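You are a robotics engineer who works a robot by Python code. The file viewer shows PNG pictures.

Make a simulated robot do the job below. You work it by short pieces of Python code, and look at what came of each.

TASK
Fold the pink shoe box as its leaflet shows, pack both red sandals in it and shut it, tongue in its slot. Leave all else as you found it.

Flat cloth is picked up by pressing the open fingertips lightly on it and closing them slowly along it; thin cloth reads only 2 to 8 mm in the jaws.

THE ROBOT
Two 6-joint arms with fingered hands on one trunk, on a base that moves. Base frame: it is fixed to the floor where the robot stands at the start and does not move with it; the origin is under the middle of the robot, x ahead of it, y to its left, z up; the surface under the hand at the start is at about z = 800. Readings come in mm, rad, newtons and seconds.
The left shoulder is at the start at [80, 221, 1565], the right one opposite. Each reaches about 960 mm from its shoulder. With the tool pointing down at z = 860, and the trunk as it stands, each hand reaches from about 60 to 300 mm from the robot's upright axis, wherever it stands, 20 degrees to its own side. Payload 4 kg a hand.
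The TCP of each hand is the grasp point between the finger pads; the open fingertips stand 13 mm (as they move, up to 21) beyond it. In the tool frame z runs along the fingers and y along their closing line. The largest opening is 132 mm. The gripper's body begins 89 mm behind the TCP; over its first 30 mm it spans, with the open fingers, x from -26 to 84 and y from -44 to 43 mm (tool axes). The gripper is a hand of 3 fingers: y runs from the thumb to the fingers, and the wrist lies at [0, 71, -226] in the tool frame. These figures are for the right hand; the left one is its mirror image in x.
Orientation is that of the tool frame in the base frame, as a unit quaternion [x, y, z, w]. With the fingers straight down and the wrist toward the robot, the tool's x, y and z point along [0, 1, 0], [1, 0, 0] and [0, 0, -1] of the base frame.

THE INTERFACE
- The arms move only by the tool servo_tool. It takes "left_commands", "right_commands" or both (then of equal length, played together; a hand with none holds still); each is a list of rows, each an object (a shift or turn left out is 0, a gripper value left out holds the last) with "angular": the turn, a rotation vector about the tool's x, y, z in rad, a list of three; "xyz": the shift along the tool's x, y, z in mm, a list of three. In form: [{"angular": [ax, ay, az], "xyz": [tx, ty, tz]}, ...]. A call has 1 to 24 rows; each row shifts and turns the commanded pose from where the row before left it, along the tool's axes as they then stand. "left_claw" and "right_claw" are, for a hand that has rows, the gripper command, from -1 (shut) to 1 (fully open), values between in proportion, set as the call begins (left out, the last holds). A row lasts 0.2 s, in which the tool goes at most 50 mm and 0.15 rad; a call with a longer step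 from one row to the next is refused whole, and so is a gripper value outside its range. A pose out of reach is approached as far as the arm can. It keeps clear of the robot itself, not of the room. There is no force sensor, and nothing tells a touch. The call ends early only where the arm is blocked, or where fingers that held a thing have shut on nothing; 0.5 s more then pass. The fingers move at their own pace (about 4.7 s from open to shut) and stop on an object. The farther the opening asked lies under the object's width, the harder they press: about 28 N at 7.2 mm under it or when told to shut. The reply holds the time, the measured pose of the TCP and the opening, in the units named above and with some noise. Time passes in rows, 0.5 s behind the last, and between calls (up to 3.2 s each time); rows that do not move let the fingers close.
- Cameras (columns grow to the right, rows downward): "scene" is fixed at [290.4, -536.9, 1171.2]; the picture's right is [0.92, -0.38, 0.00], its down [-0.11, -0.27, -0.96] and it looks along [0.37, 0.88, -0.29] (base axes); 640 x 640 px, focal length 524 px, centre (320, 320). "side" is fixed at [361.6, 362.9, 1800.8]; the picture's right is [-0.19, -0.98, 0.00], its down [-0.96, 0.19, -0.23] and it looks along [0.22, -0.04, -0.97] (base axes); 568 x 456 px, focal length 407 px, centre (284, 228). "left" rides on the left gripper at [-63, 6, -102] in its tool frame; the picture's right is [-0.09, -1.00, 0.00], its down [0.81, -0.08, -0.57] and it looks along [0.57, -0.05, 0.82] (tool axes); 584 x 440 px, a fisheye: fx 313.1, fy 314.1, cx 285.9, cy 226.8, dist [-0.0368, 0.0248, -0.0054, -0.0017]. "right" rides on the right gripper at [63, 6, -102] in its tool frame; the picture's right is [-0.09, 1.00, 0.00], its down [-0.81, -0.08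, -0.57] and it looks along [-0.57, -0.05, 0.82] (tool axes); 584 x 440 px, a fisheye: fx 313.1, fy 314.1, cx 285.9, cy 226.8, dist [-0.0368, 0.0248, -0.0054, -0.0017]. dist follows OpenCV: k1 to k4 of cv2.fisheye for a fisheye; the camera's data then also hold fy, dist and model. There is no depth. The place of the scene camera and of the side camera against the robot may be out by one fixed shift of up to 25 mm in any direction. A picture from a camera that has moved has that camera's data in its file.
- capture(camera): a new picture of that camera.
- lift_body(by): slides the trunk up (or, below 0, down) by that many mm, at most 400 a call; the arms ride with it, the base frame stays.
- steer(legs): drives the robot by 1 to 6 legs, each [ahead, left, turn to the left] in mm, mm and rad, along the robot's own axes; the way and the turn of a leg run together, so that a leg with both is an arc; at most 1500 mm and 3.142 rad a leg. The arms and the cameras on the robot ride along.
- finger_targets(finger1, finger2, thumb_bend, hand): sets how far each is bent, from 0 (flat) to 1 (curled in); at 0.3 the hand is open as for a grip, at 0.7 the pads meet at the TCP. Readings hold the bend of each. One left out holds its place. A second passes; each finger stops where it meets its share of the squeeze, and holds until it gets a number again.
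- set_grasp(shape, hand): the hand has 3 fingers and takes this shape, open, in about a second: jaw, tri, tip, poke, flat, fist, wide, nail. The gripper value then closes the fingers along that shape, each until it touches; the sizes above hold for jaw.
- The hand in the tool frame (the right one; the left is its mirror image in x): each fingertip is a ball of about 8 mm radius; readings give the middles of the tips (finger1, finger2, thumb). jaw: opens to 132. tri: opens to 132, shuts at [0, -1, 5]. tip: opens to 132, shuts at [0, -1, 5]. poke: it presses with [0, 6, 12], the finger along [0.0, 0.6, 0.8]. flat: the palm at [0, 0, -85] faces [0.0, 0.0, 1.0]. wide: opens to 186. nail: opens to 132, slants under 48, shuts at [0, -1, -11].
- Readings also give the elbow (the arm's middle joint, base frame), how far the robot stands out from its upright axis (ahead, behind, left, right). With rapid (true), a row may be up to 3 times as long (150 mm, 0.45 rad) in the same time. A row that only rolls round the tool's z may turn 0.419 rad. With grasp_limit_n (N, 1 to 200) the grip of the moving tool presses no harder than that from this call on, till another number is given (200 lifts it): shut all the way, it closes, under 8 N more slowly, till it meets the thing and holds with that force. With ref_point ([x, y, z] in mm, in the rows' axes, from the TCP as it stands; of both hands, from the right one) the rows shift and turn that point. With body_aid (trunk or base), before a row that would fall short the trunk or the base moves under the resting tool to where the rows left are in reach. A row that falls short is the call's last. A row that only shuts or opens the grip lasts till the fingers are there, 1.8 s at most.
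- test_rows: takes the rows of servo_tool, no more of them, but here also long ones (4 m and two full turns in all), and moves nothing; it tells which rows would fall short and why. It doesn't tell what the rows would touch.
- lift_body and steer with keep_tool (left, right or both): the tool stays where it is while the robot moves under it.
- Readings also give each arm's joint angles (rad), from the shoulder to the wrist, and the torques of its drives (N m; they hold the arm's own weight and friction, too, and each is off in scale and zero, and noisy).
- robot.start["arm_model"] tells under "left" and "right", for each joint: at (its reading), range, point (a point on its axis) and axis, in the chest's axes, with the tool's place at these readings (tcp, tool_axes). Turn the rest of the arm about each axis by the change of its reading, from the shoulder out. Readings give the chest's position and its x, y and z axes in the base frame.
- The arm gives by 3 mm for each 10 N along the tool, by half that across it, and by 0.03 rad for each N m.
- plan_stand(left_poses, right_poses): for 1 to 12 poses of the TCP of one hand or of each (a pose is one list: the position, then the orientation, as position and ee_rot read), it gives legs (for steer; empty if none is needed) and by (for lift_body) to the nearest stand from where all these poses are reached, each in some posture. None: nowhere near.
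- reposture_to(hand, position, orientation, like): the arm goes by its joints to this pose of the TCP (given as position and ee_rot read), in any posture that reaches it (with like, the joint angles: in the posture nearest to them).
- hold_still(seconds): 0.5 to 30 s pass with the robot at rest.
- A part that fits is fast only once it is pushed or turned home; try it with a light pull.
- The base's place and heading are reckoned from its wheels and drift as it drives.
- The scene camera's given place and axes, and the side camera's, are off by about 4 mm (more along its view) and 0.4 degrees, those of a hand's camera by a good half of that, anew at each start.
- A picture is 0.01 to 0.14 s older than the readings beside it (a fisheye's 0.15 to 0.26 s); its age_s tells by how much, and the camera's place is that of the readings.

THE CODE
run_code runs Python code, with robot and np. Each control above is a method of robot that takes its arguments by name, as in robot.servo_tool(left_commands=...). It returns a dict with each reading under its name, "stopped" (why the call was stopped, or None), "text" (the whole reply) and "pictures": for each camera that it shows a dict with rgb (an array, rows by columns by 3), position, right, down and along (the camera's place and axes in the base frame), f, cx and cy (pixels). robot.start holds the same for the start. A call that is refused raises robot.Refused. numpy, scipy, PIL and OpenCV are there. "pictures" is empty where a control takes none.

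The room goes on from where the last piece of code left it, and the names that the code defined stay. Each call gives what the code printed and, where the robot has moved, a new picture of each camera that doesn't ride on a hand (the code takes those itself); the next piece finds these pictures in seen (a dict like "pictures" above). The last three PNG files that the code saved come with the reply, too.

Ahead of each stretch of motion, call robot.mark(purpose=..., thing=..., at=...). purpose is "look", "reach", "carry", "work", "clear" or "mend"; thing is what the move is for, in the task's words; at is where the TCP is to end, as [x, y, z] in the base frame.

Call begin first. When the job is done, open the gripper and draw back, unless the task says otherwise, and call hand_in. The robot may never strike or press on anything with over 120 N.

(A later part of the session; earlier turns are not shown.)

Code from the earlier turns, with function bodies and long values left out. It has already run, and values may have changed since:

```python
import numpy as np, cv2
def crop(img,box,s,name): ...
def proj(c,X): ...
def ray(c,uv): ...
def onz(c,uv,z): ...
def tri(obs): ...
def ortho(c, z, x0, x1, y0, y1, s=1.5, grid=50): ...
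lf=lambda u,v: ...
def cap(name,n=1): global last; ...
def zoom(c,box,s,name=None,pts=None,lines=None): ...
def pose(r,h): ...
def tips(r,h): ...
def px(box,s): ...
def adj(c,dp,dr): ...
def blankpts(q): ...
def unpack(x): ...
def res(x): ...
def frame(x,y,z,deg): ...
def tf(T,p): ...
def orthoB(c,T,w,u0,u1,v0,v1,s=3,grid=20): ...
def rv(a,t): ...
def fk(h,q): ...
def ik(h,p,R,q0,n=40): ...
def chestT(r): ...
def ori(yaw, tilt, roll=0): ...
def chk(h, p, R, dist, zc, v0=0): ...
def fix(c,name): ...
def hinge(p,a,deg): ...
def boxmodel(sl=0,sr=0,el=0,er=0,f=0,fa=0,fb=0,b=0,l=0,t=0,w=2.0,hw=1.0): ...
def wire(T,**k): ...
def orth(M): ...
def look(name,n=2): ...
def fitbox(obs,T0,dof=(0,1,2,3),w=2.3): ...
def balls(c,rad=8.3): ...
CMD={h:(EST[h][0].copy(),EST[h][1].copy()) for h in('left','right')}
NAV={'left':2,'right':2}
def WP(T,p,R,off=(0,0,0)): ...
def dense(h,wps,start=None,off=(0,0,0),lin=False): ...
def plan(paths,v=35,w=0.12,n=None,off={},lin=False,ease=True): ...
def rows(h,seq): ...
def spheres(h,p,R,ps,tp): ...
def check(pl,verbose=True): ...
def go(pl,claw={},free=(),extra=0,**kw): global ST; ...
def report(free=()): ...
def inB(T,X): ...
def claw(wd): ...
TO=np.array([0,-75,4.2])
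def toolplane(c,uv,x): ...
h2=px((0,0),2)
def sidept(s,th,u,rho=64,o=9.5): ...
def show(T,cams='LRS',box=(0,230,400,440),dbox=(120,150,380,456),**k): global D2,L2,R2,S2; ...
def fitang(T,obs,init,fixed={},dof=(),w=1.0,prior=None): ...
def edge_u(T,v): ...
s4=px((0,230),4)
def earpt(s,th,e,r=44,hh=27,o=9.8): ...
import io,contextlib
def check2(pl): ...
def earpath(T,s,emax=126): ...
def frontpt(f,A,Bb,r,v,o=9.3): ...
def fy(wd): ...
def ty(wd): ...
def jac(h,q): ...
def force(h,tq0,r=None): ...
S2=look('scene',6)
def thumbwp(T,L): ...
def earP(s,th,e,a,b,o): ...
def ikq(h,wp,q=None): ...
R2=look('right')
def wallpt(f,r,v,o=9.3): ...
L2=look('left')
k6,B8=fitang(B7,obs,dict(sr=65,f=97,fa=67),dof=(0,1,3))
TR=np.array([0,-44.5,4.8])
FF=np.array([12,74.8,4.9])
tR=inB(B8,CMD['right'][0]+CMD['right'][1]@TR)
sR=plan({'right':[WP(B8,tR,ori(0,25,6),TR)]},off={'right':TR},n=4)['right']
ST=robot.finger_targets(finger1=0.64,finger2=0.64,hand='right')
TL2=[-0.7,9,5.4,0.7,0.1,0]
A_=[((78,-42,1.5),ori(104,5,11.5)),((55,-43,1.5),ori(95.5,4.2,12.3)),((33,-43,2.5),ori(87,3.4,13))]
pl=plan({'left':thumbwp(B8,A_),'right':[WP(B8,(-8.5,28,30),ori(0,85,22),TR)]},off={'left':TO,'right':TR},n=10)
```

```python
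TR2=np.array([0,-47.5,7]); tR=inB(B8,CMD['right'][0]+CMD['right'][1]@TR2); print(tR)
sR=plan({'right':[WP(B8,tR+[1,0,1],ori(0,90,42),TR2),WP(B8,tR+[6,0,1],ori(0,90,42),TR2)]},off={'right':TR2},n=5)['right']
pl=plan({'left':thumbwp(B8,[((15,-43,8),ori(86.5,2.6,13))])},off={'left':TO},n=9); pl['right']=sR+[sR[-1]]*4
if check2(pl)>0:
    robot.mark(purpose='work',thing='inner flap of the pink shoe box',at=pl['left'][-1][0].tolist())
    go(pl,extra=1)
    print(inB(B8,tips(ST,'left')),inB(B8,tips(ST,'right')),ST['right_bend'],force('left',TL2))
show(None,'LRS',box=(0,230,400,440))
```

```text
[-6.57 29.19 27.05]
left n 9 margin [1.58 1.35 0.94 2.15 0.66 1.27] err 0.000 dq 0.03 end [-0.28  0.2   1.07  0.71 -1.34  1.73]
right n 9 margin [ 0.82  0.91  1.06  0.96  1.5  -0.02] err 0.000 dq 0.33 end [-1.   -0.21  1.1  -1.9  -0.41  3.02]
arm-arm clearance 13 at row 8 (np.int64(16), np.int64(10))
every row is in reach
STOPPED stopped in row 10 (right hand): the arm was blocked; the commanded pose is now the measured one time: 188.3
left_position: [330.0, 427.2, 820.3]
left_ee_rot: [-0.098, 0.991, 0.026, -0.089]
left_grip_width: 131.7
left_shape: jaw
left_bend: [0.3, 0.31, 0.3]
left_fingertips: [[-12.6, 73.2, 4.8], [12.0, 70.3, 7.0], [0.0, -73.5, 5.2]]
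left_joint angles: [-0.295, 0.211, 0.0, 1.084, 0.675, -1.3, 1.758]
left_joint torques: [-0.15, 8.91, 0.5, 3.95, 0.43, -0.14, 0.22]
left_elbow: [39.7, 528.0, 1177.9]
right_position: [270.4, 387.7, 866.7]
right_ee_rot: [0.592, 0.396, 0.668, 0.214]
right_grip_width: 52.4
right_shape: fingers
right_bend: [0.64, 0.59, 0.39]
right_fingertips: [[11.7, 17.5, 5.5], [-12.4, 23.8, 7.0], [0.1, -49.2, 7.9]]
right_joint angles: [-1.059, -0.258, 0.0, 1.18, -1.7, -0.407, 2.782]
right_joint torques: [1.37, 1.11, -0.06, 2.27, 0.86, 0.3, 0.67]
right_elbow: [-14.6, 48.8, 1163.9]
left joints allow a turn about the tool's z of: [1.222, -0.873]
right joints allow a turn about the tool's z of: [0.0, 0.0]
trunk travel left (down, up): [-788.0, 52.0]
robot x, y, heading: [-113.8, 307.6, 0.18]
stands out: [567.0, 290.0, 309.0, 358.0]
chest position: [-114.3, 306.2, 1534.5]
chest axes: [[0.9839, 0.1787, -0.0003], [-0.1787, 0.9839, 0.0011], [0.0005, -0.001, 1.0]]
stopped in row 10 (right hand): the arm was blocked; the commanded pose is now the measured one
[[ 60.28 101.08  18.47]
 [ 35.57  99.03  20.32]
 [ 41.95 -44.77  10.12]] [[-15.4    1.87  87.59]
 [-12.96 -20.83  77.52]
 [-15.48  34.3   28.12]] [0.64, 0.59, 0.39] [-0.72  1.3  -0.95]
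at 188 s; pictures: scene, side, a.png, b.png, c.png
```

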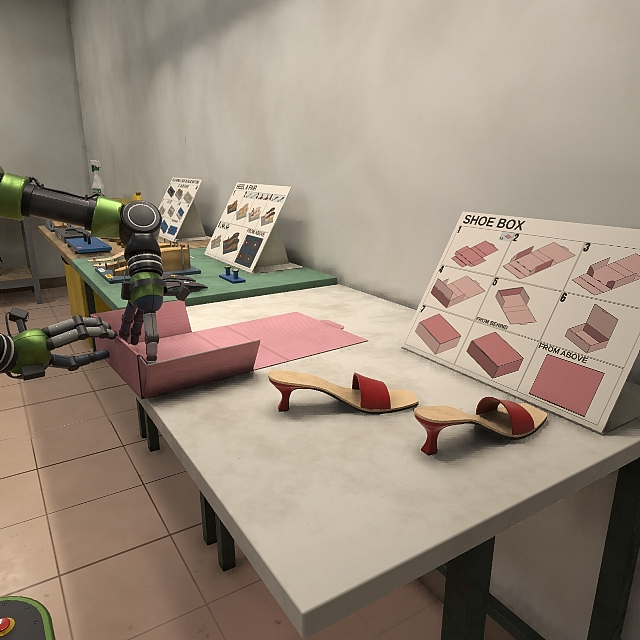

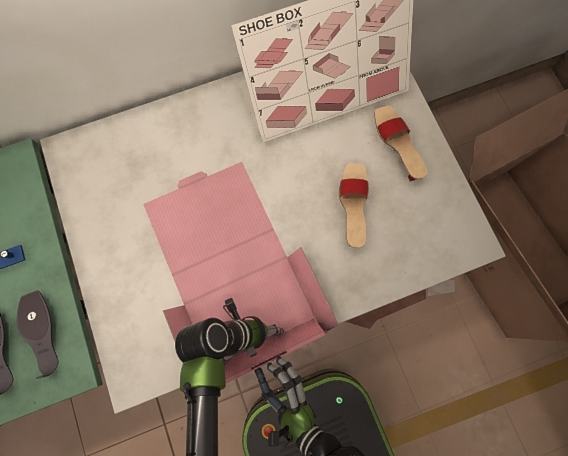

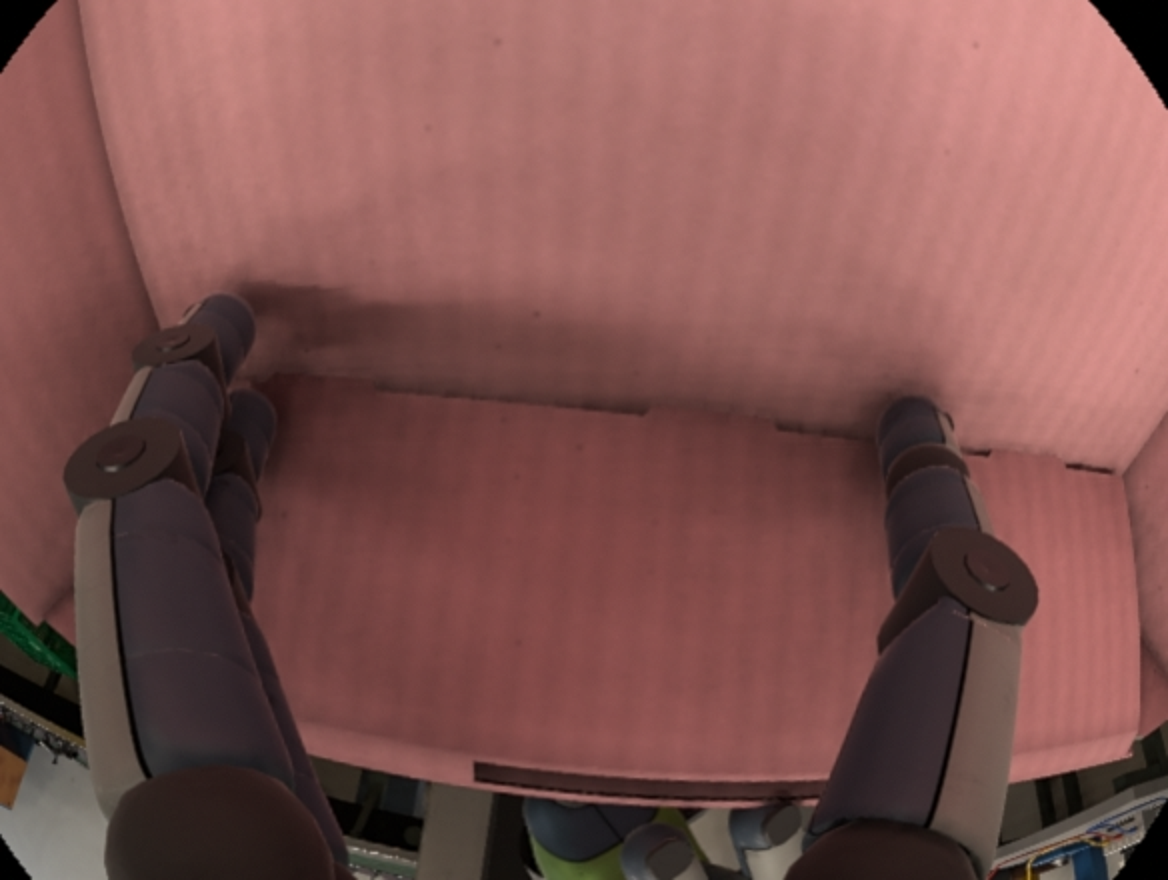

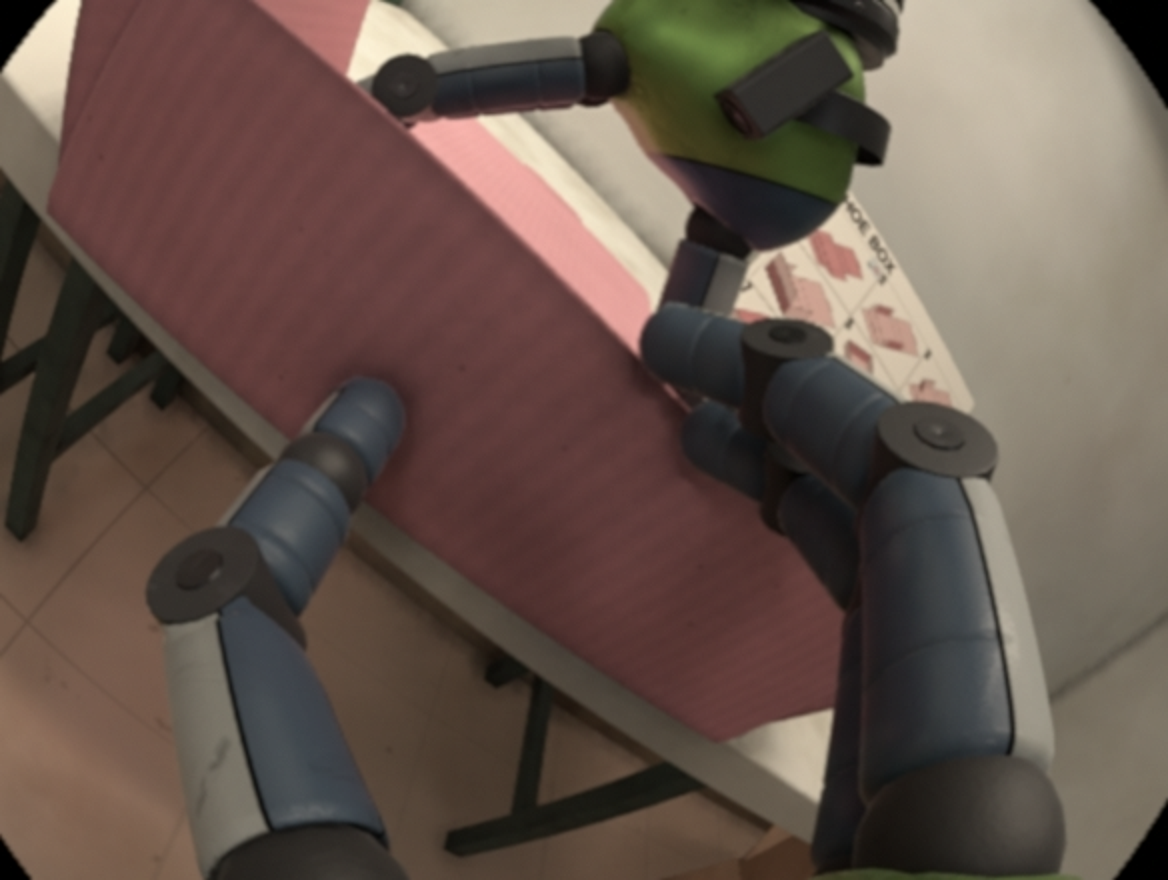

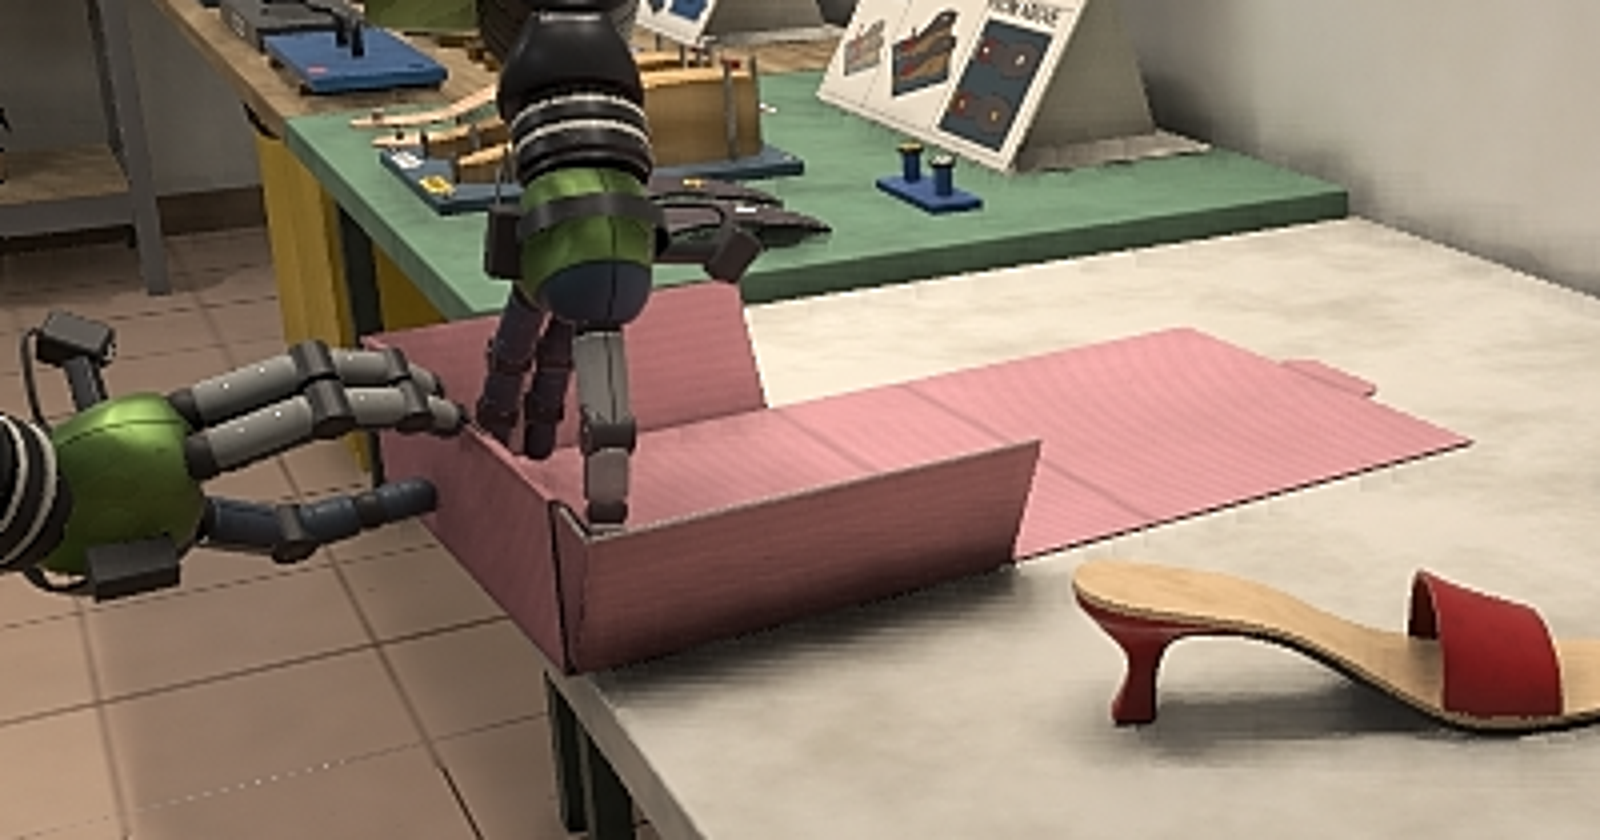

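```python
for h in('left','right'): CMD[h]=pose(ST,h); NAV[h]=1
D2=look('side',4)
obs=[(S2,'sideR',2,s4(1040,440)),(S2,'sideR',3,s4(589,540)),(S2,'front',3,s4(553,501)),(S2,'base',0,s4(570,674)),(S2,'lid',3,s4(1472,441)),(S2,'lid',2,s4(1184,327)),(S2,'sideL',2,s4(738,284)),
     (R2,'base',3,h2(50,208)),(R2,'base',0,h2(720,742)),(L2,'inner',3,h2(1118,473)),(L2,'slotT',1,h2(473,782)),(L2,'slotT',2,h2(473,762)),(L2,'front',3,h2(1133,755))]
k6,B9=fitang(B8,obs,dict(sr=65,sl=65,f=90,fa=105,fb=50),dof=(0,1,3))
for uv in((375,383),(650,408),(775,421),(990,451),(1065,458)): print(inB(B9,onz(L2,h2(*uv),802)))
print(frontpt(k6['f'],k6['fa'],k6['fb'],76.5,0,0), inB(B9,tips(ST,'left')), inB(B9,tips(ST,'right')))
W=wire(B9,w=1,el=90,er=90,**k6)
zoom(S2,(120,340,180,410),14,'a.png',None,None); zoom(L2,(0,0,584,440),2,'b.png',None,W)
```

```text
{'sr': 64.6, 'sl': 60.7, 'f': 90.9, 'fa': 104.0, 'fb': 49.6} [289.92 390.54 800.    13.22] res [ 0.6 -0.3  0.4 -0.3  0.  -0.3 -0.2  0.6  1.3  0.4  1.5  0.1 -0.7 -0.7 -0.8  3.7 -3.2 -0.6  0.3  0.7  0.5 -3.4 -0.2 -0.2 -2.8 -3.4]
[36.24 75.44  2.  ]
[36.01 12.04  2.  ]
[ 36.19 -17.08   2.  ]
[ 35.32 -80.23   2.  ]
[  36.62 -109.43    2.  ]
[39.3   0.    4.63] [[ 61.9   99.5   18.47]
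 [ 37.19  97.44  20.32]
 [ 43.62 -46.36  10.12]] [[-13.75   0.26  87.59]
 [-11.3  -22.43  77.52]
 [-13.84  32.7   28.12]]
at 188 s; pictures: a.png, b.png
```

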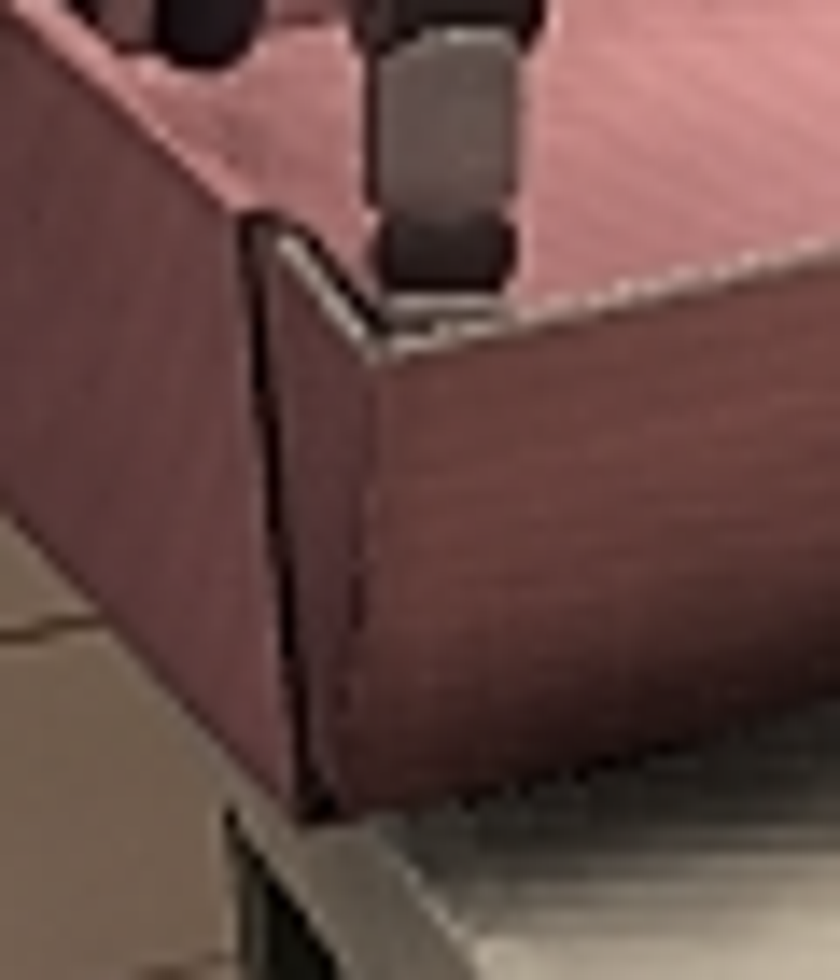

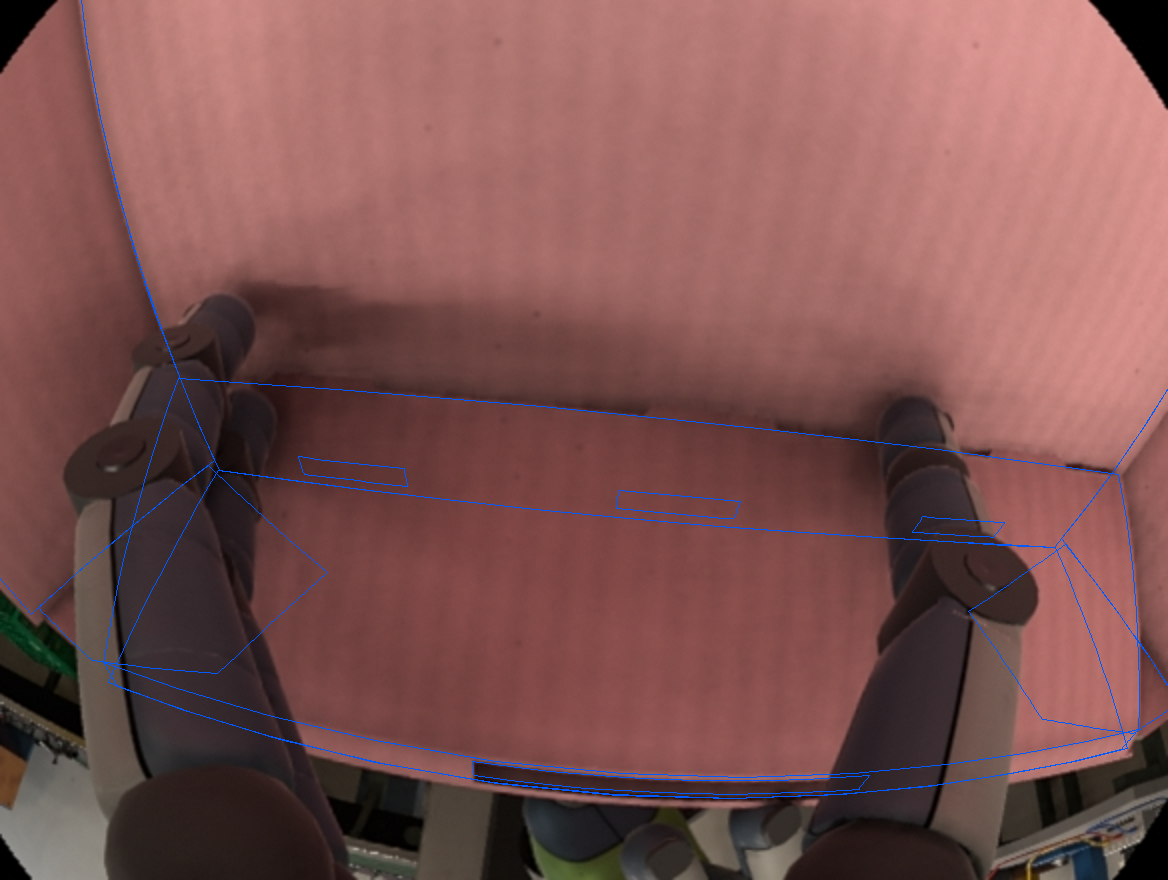

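```python
def check3(pl,mn=0.08):
    s=io.StringIO()
    with contextlib.redirect_stdout(s): cl=check2(pl)
    t=s.getvalue(); print(t,end='')
    import re
    m=min(min(float(x) for x in g.split()) for g in re.findall(r'margin \[([^\]]*)\]',t))
    return cl if m>mn else -98
TL2=[-0.1,9.3,4.3,0.5,0,0.15]
def st_():
    print('L',inB(B9,tips(ST,'left')).round(1).tolist(),'F',force('left',TL2).round(1)); print('R',inB(B9,tips(ST,'right')).round(1).tolist(),ST['right_bend'])
def tabu(c,v=0):
    im=orthoB(c,B9,2,-10,60,-130,130,s=5,grid=10); return im
pl=plan({'right':[WP(B9,(-13,30,17),ori(0,92,24),TR2),WP(B9,(-4,28,12),ori(0,95,18),TR2)],
         'left':thumbwp(B9,[((39,-45,10.5),ori(87,0.9,12)),((21,-45,11.5),ori(86,1.2,12))])},off={'right':TR2,'left':TO},n=10)
print(np.array([inB(B9,p+R@FF) for p,R in pl['left']]).round().tolist())
if check3(pl,0.3)>0:
    robot.mark(purpose='work',thing='inner flap of the pink shoe box',at=pl['left'][-1][0].tolist())
    go(pl); st_()
show(None,'LRS',box=(0,230,400,440)); tabu(L2).save('b.png')
```

```text
[[38.0, 102.0, 22.0], [38.0, 103.0, 20.0], [37.0, 104.0, 18.0], [37.0, 105.0, 16.0], [36.0, 105.0, 15.0], [32.0, 106.0, 15.0], [28.0, 106.0, 15.0], [25.0, 106.0, 16.0], [22.0, 105.0, 16.0], [20.0, 105.0, 16.0]]
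left n 10 margin [1.58 1.35 0.97 2.13 0.66 1.26] err 0.000 dq 0.03 end [-0.27  0.19  1.08  0.73 -1.35  1.7 ]
right n 10 margin [0.69 0.91 0.91 1.2  1.28 0.27] err 0.000 dq 0.08 end [-1.18 -0.09  0.95 -1.45 -0.73  2.41]
arm-arm clearance 25 at row 9 (np.int64(0), np.int64(6))
every row is in reach
at 188 s; pictures: scene, side, a.png, c.png, b.png
```

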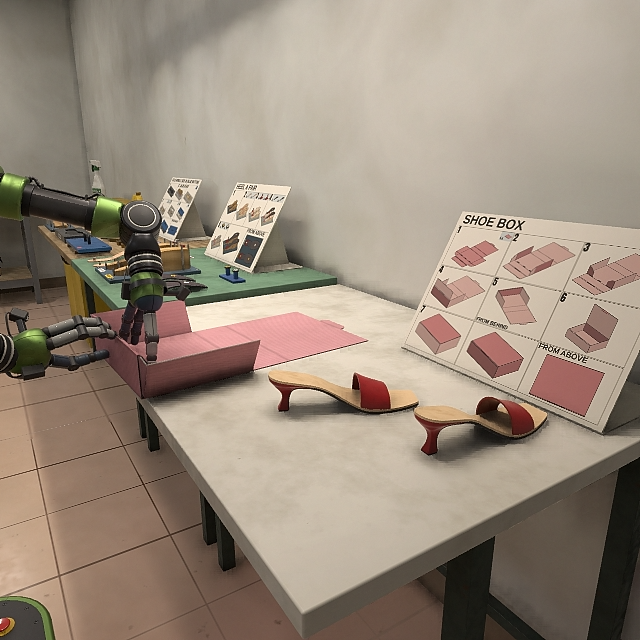

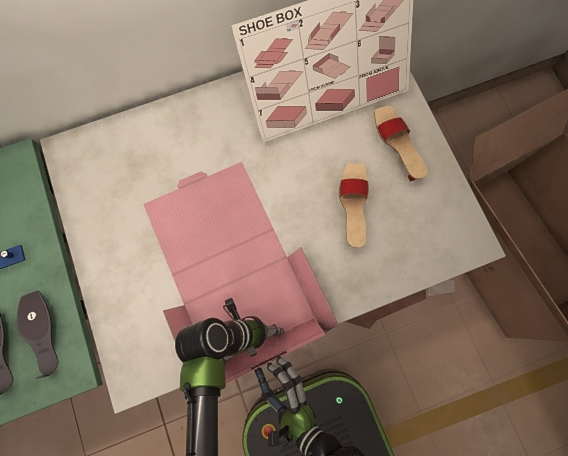

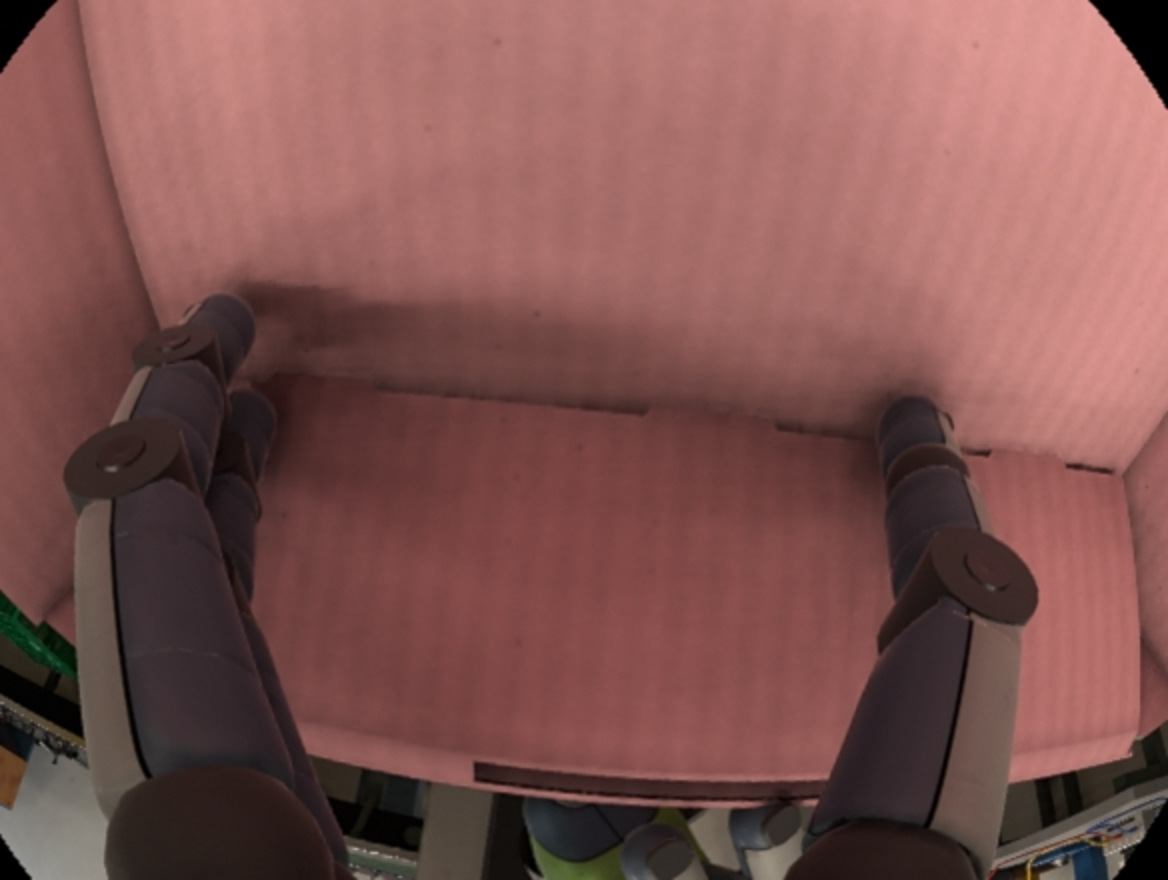

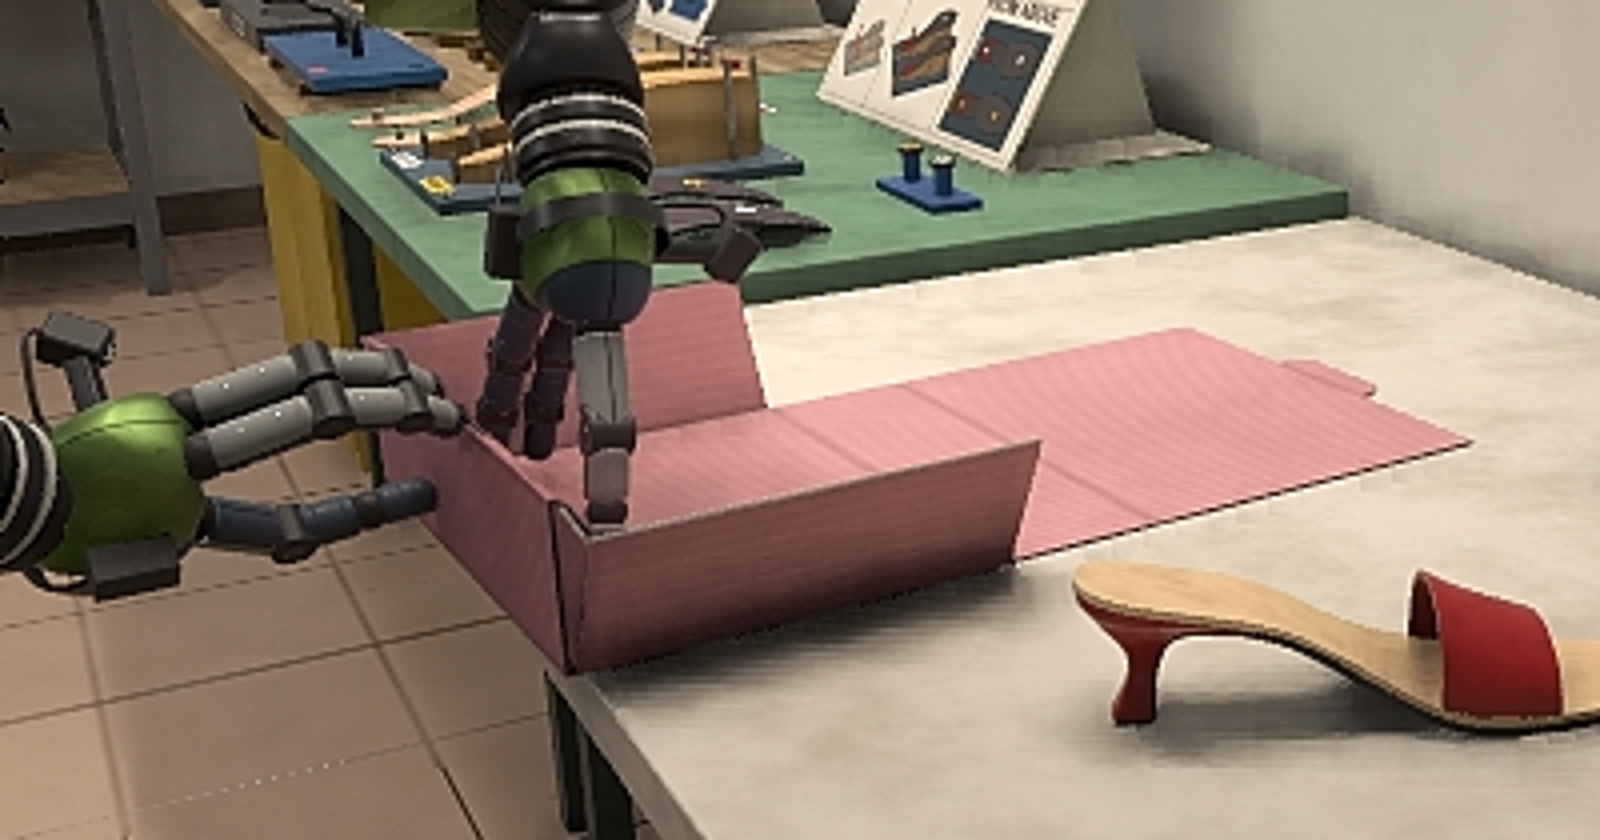

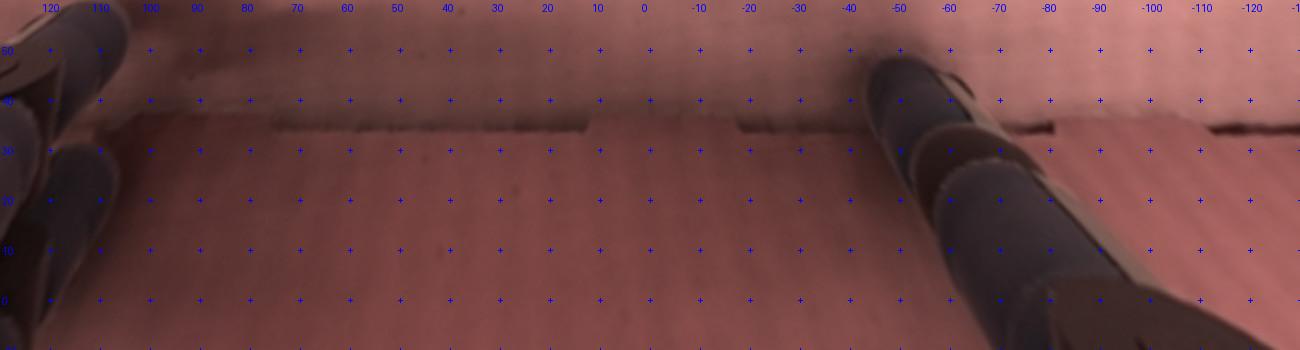

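```python
SP=inB(B9,onz(L2,h2(536,314),802)); print('speck',SP)
def tabu(c): return orthoB(c,B9,2,-20,90,-130,130,s=5,grid=10)
robot.mark(purpose='work',thing='inner flap of the pink shoe box',at=pl['left'][-1][0].tolist())
go(pl); st_()
show(None,'LRS',box=(0,230,400,440)); tabu(L2).save('a.png')
```

```text
speck [57.7  37.81  2.  ]
left p [322.3 428.8 821.8] dev [12.5  3.1  4.7] [  0. -24.   2.] w 131.4 tq [-5.27 -6.29 -3.05  2.05 -5.96  2.65]
right p [262.3 402.7 853.3] dev [-9.8  2.4 -3.1] [21. 45. 12.] w 47.1 tq [ 9.85  8.69  5.   -0.34 -2.6   0.16]
t 190.9 chest z 1535.1
L [[57.0, 102.1, 16.0], [33.8, 107.0, 21.3], [34.9, -45.7, 16.9]] F [-26.8   1.6   6.2]
R [[-19.4, 23.2, 73.9], [-18.5, 2.5, 62.9], [-16.5, 33.2, 12.9]] [0.64, 0.66, 0.44]
at 191 s; pictures: scene, side, b.png, c.png, a.png
```

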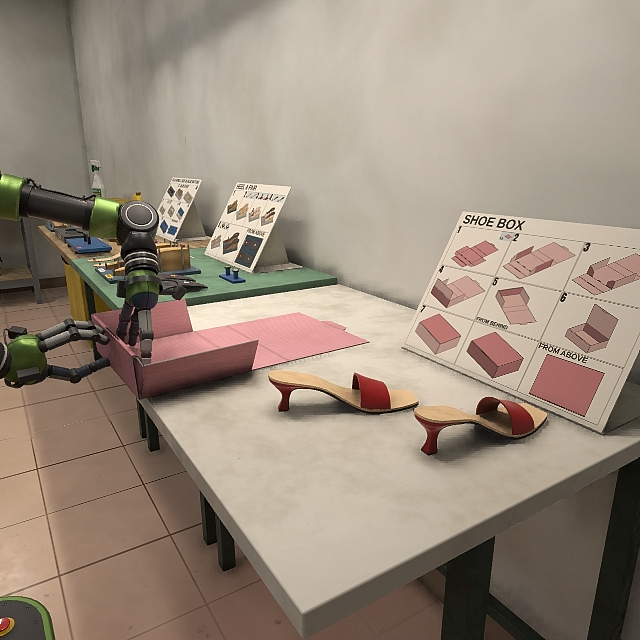

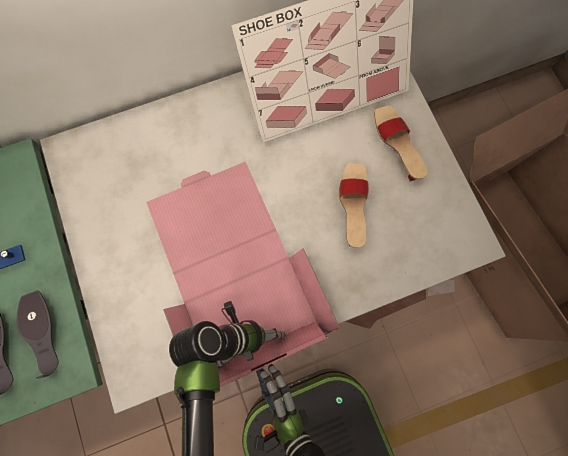

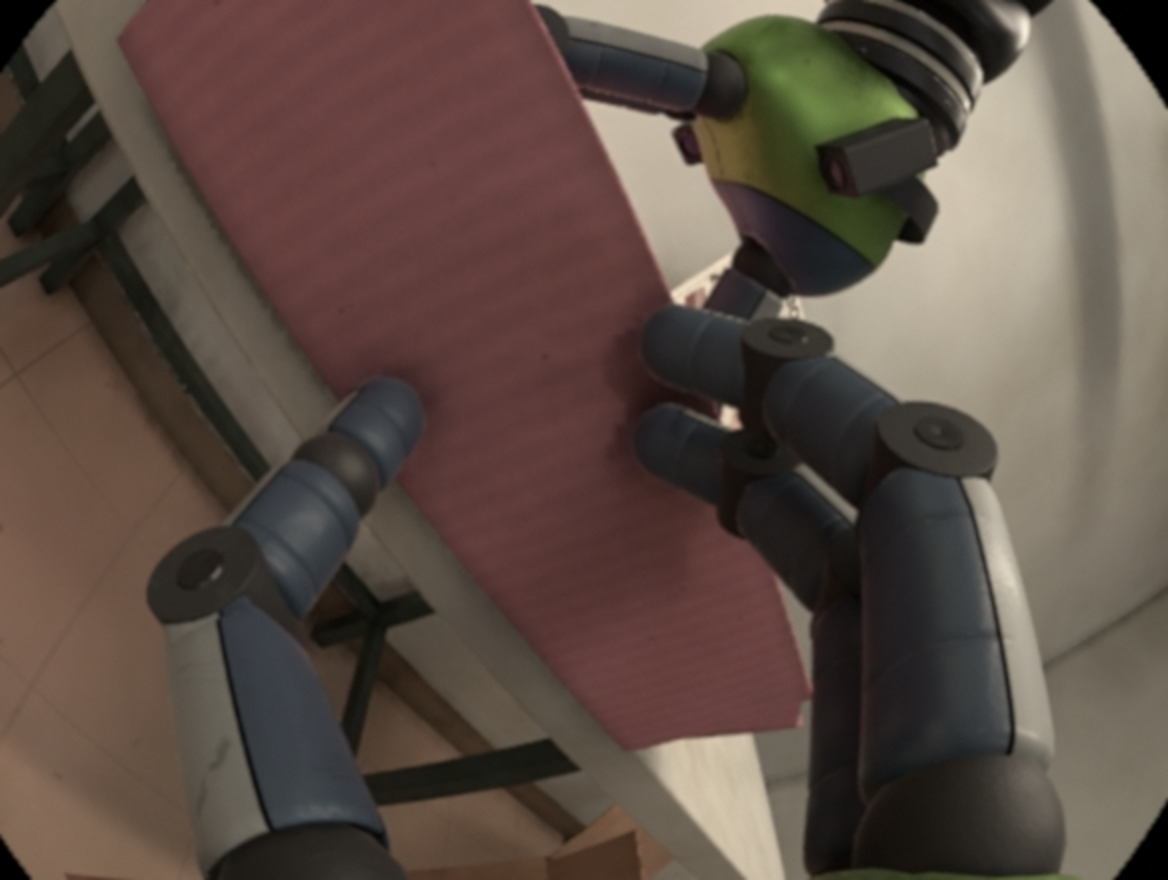

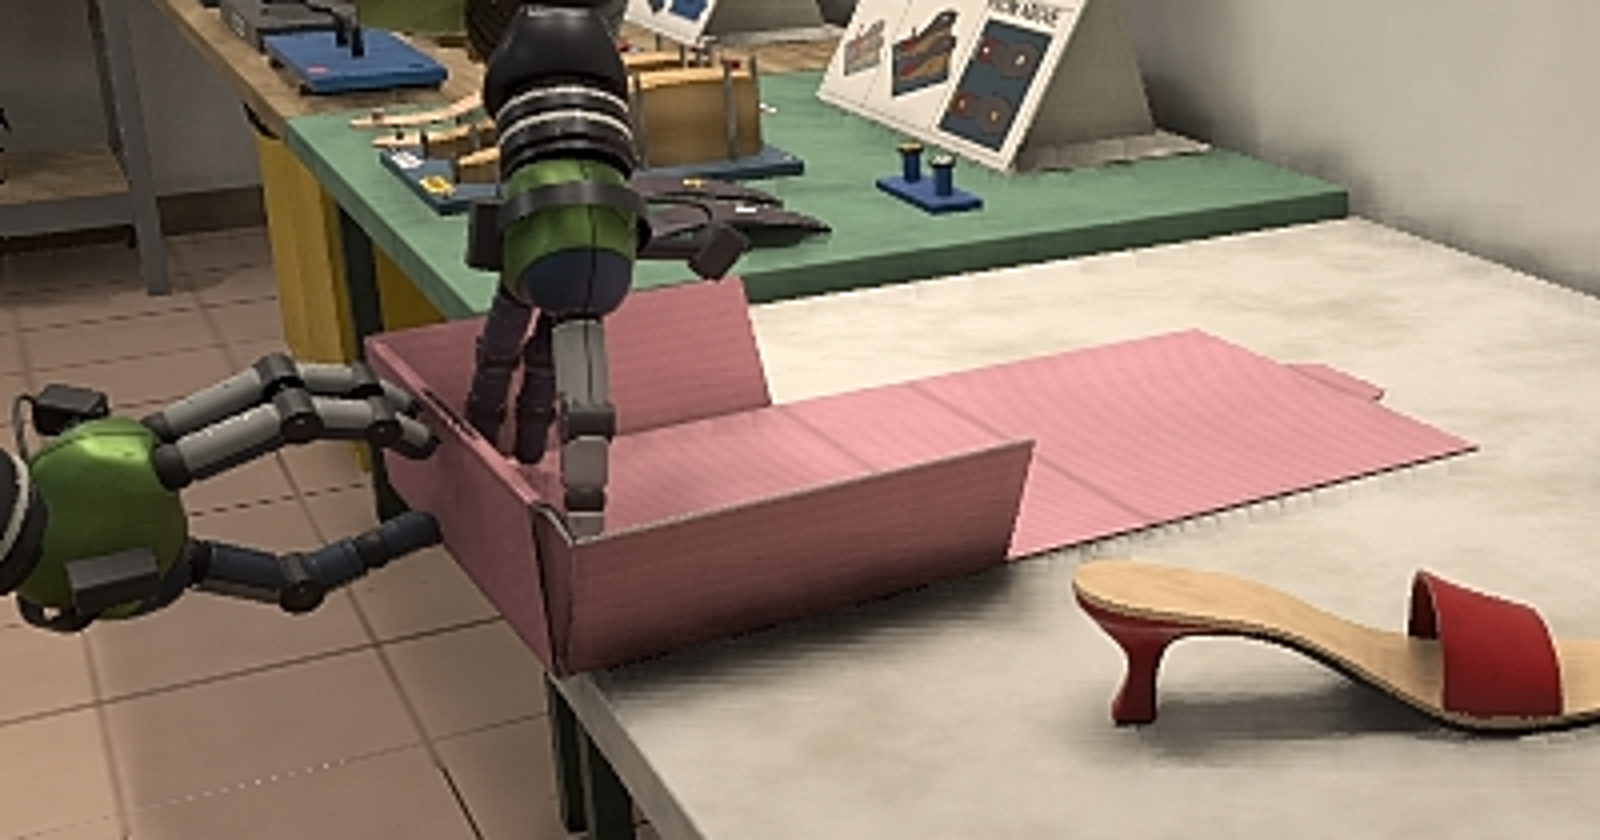

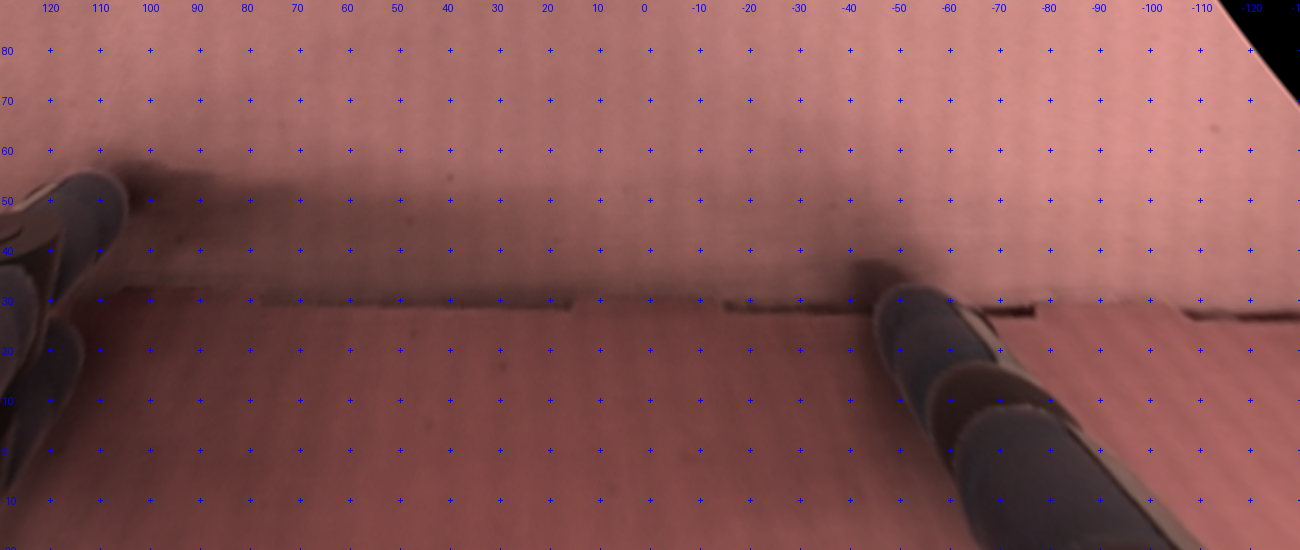

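```python
S2=look('scene',10); L2=look('left',3)
zoom(S2,(122,345,162,405),16,'a.png'); zoom(L2,(0,0,584,440),2,'b.png'); zoom(L2,(484,290,584,410),8,'c.png')
```

```text
at 191 s; pictures: a.png, b.png, c.png
```

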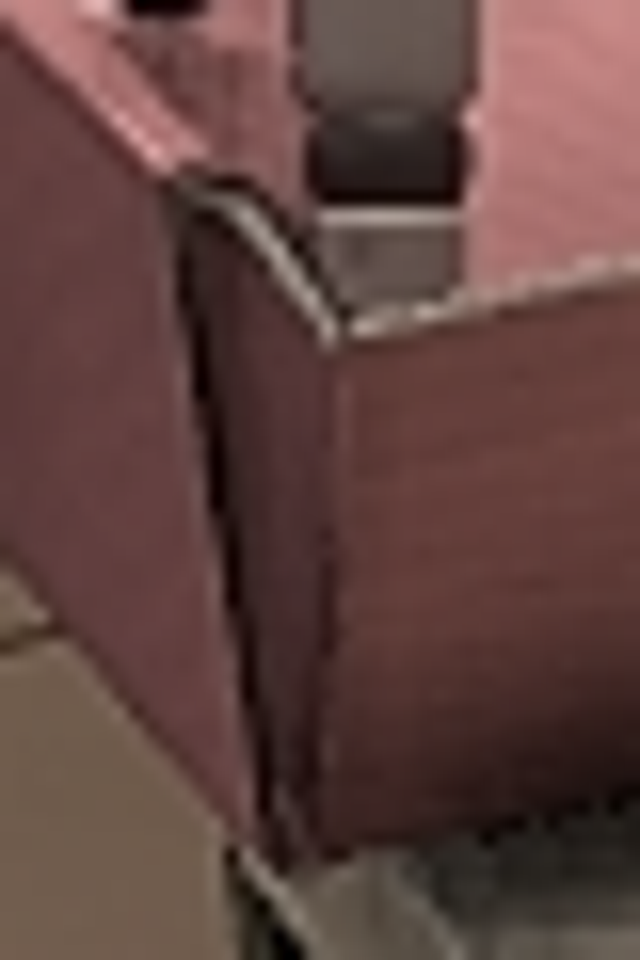

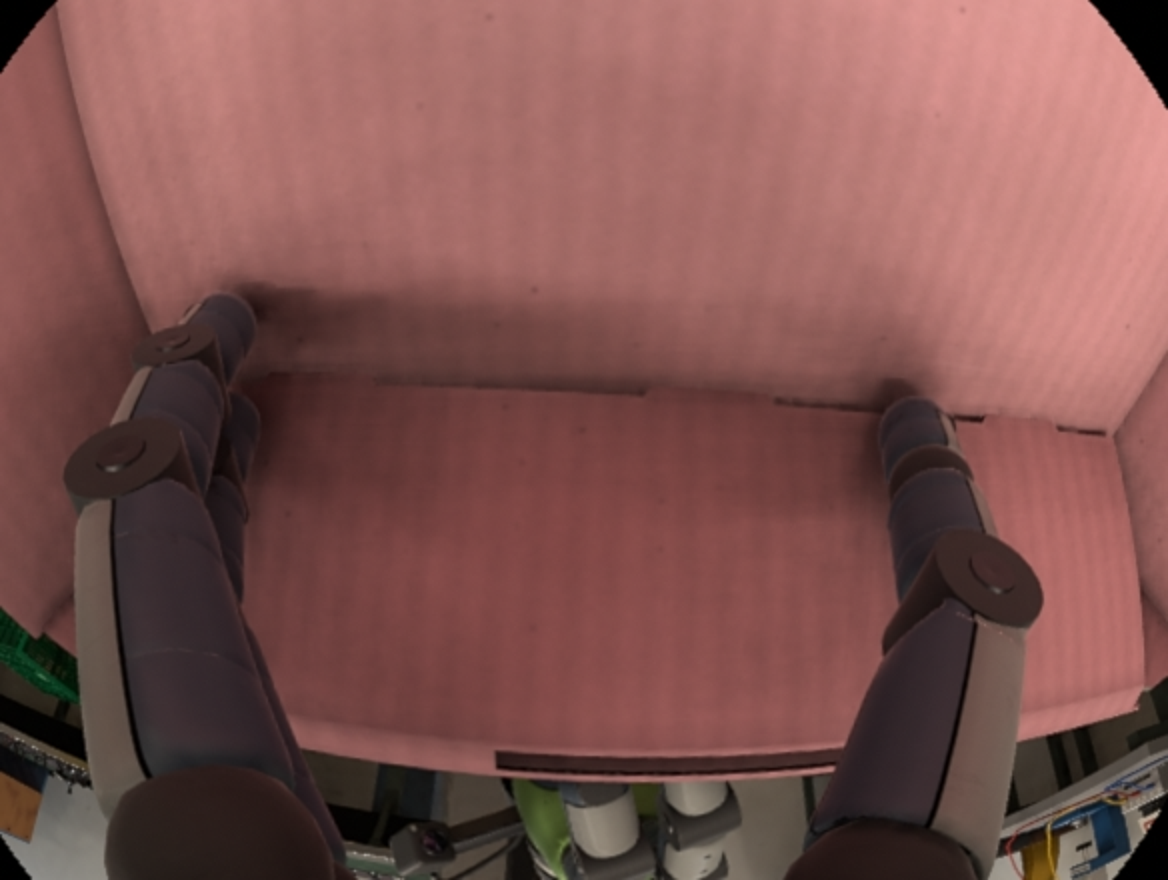

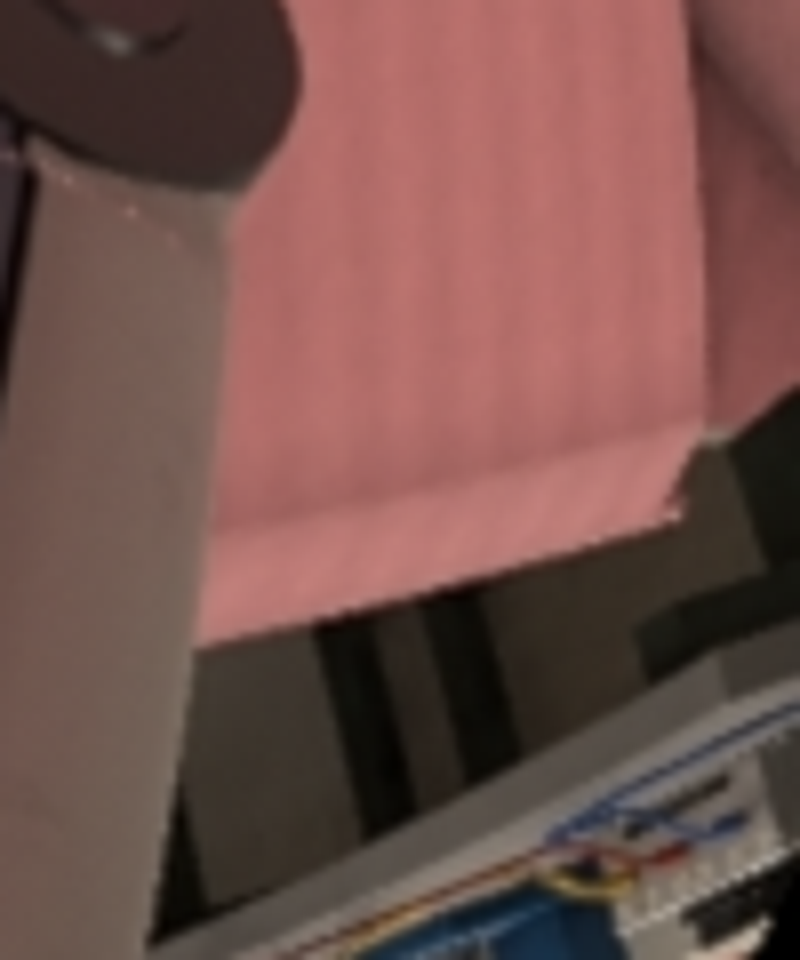

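```python
pl=plan({'right':[WP(B9,(-4,28,10),ori(0,76,16),TR2)],'left':thumbwp(B9,[((19,-45,7),ori(86,1.2,12))])},off={'right':TR2,'left':TO},n=7)
if check3(pl,0.3)>0:
    robot.mark(purpose='work',thing='front wall of the pink shoe box',at=pl['right'][-1][0].tolist())
    go(pl); st_()
show(None,'LRS',box=(0,230,400,440)); tabu(L2).save('b.png')
```

```text
left n 7 margin [1.59 1.35 1.03 2.13 0.66 1.3 ] err 0.000 dq 0.02 end [-0.27  0.2   1.06  0.73 -1.34  1.69]
right n 7 margin [0.7  0.93 0.96 1.46 1.3  0.66] err 0.000 dq 0.18 end [-0.98 -0.22  1.33 -0.63 -0.61  1.46]
arm-arm clearance 7 at row 6 (np.int64(0), np.int64(6))
every row is in reach
left p [324.4 428.8 822.8] dev [16.5  3.6 10.2] [  4. -28.  -6.] w 131.5 tq [ -5.96 -12.66  -6.88   2.27  -6.55   2.86]
right p [277.4 401.9 859.4] dev [-9.8 -3.2  3.5] [ 20.  -9. -13.] w 49.8 tq [ 7.33 12.04  5.9  -0.83  0.18 -0.01]
t 192.9 chest z 1535.5
L [[59.7, 101.5, 17.3], [36.5, 106.6, 22.4], [36.3, -46.1, 17.6]] F [-31.4  -0.2  -2.2]
R [[-3.1, 21.3, 76.1], [-6.1, -0.0, 63.5], [-12.5, 27.8, 13.0]] [0.67, 0.71, 0.4]
at 193 s; pictures: scene, side, a.png, c.png, b.png
```

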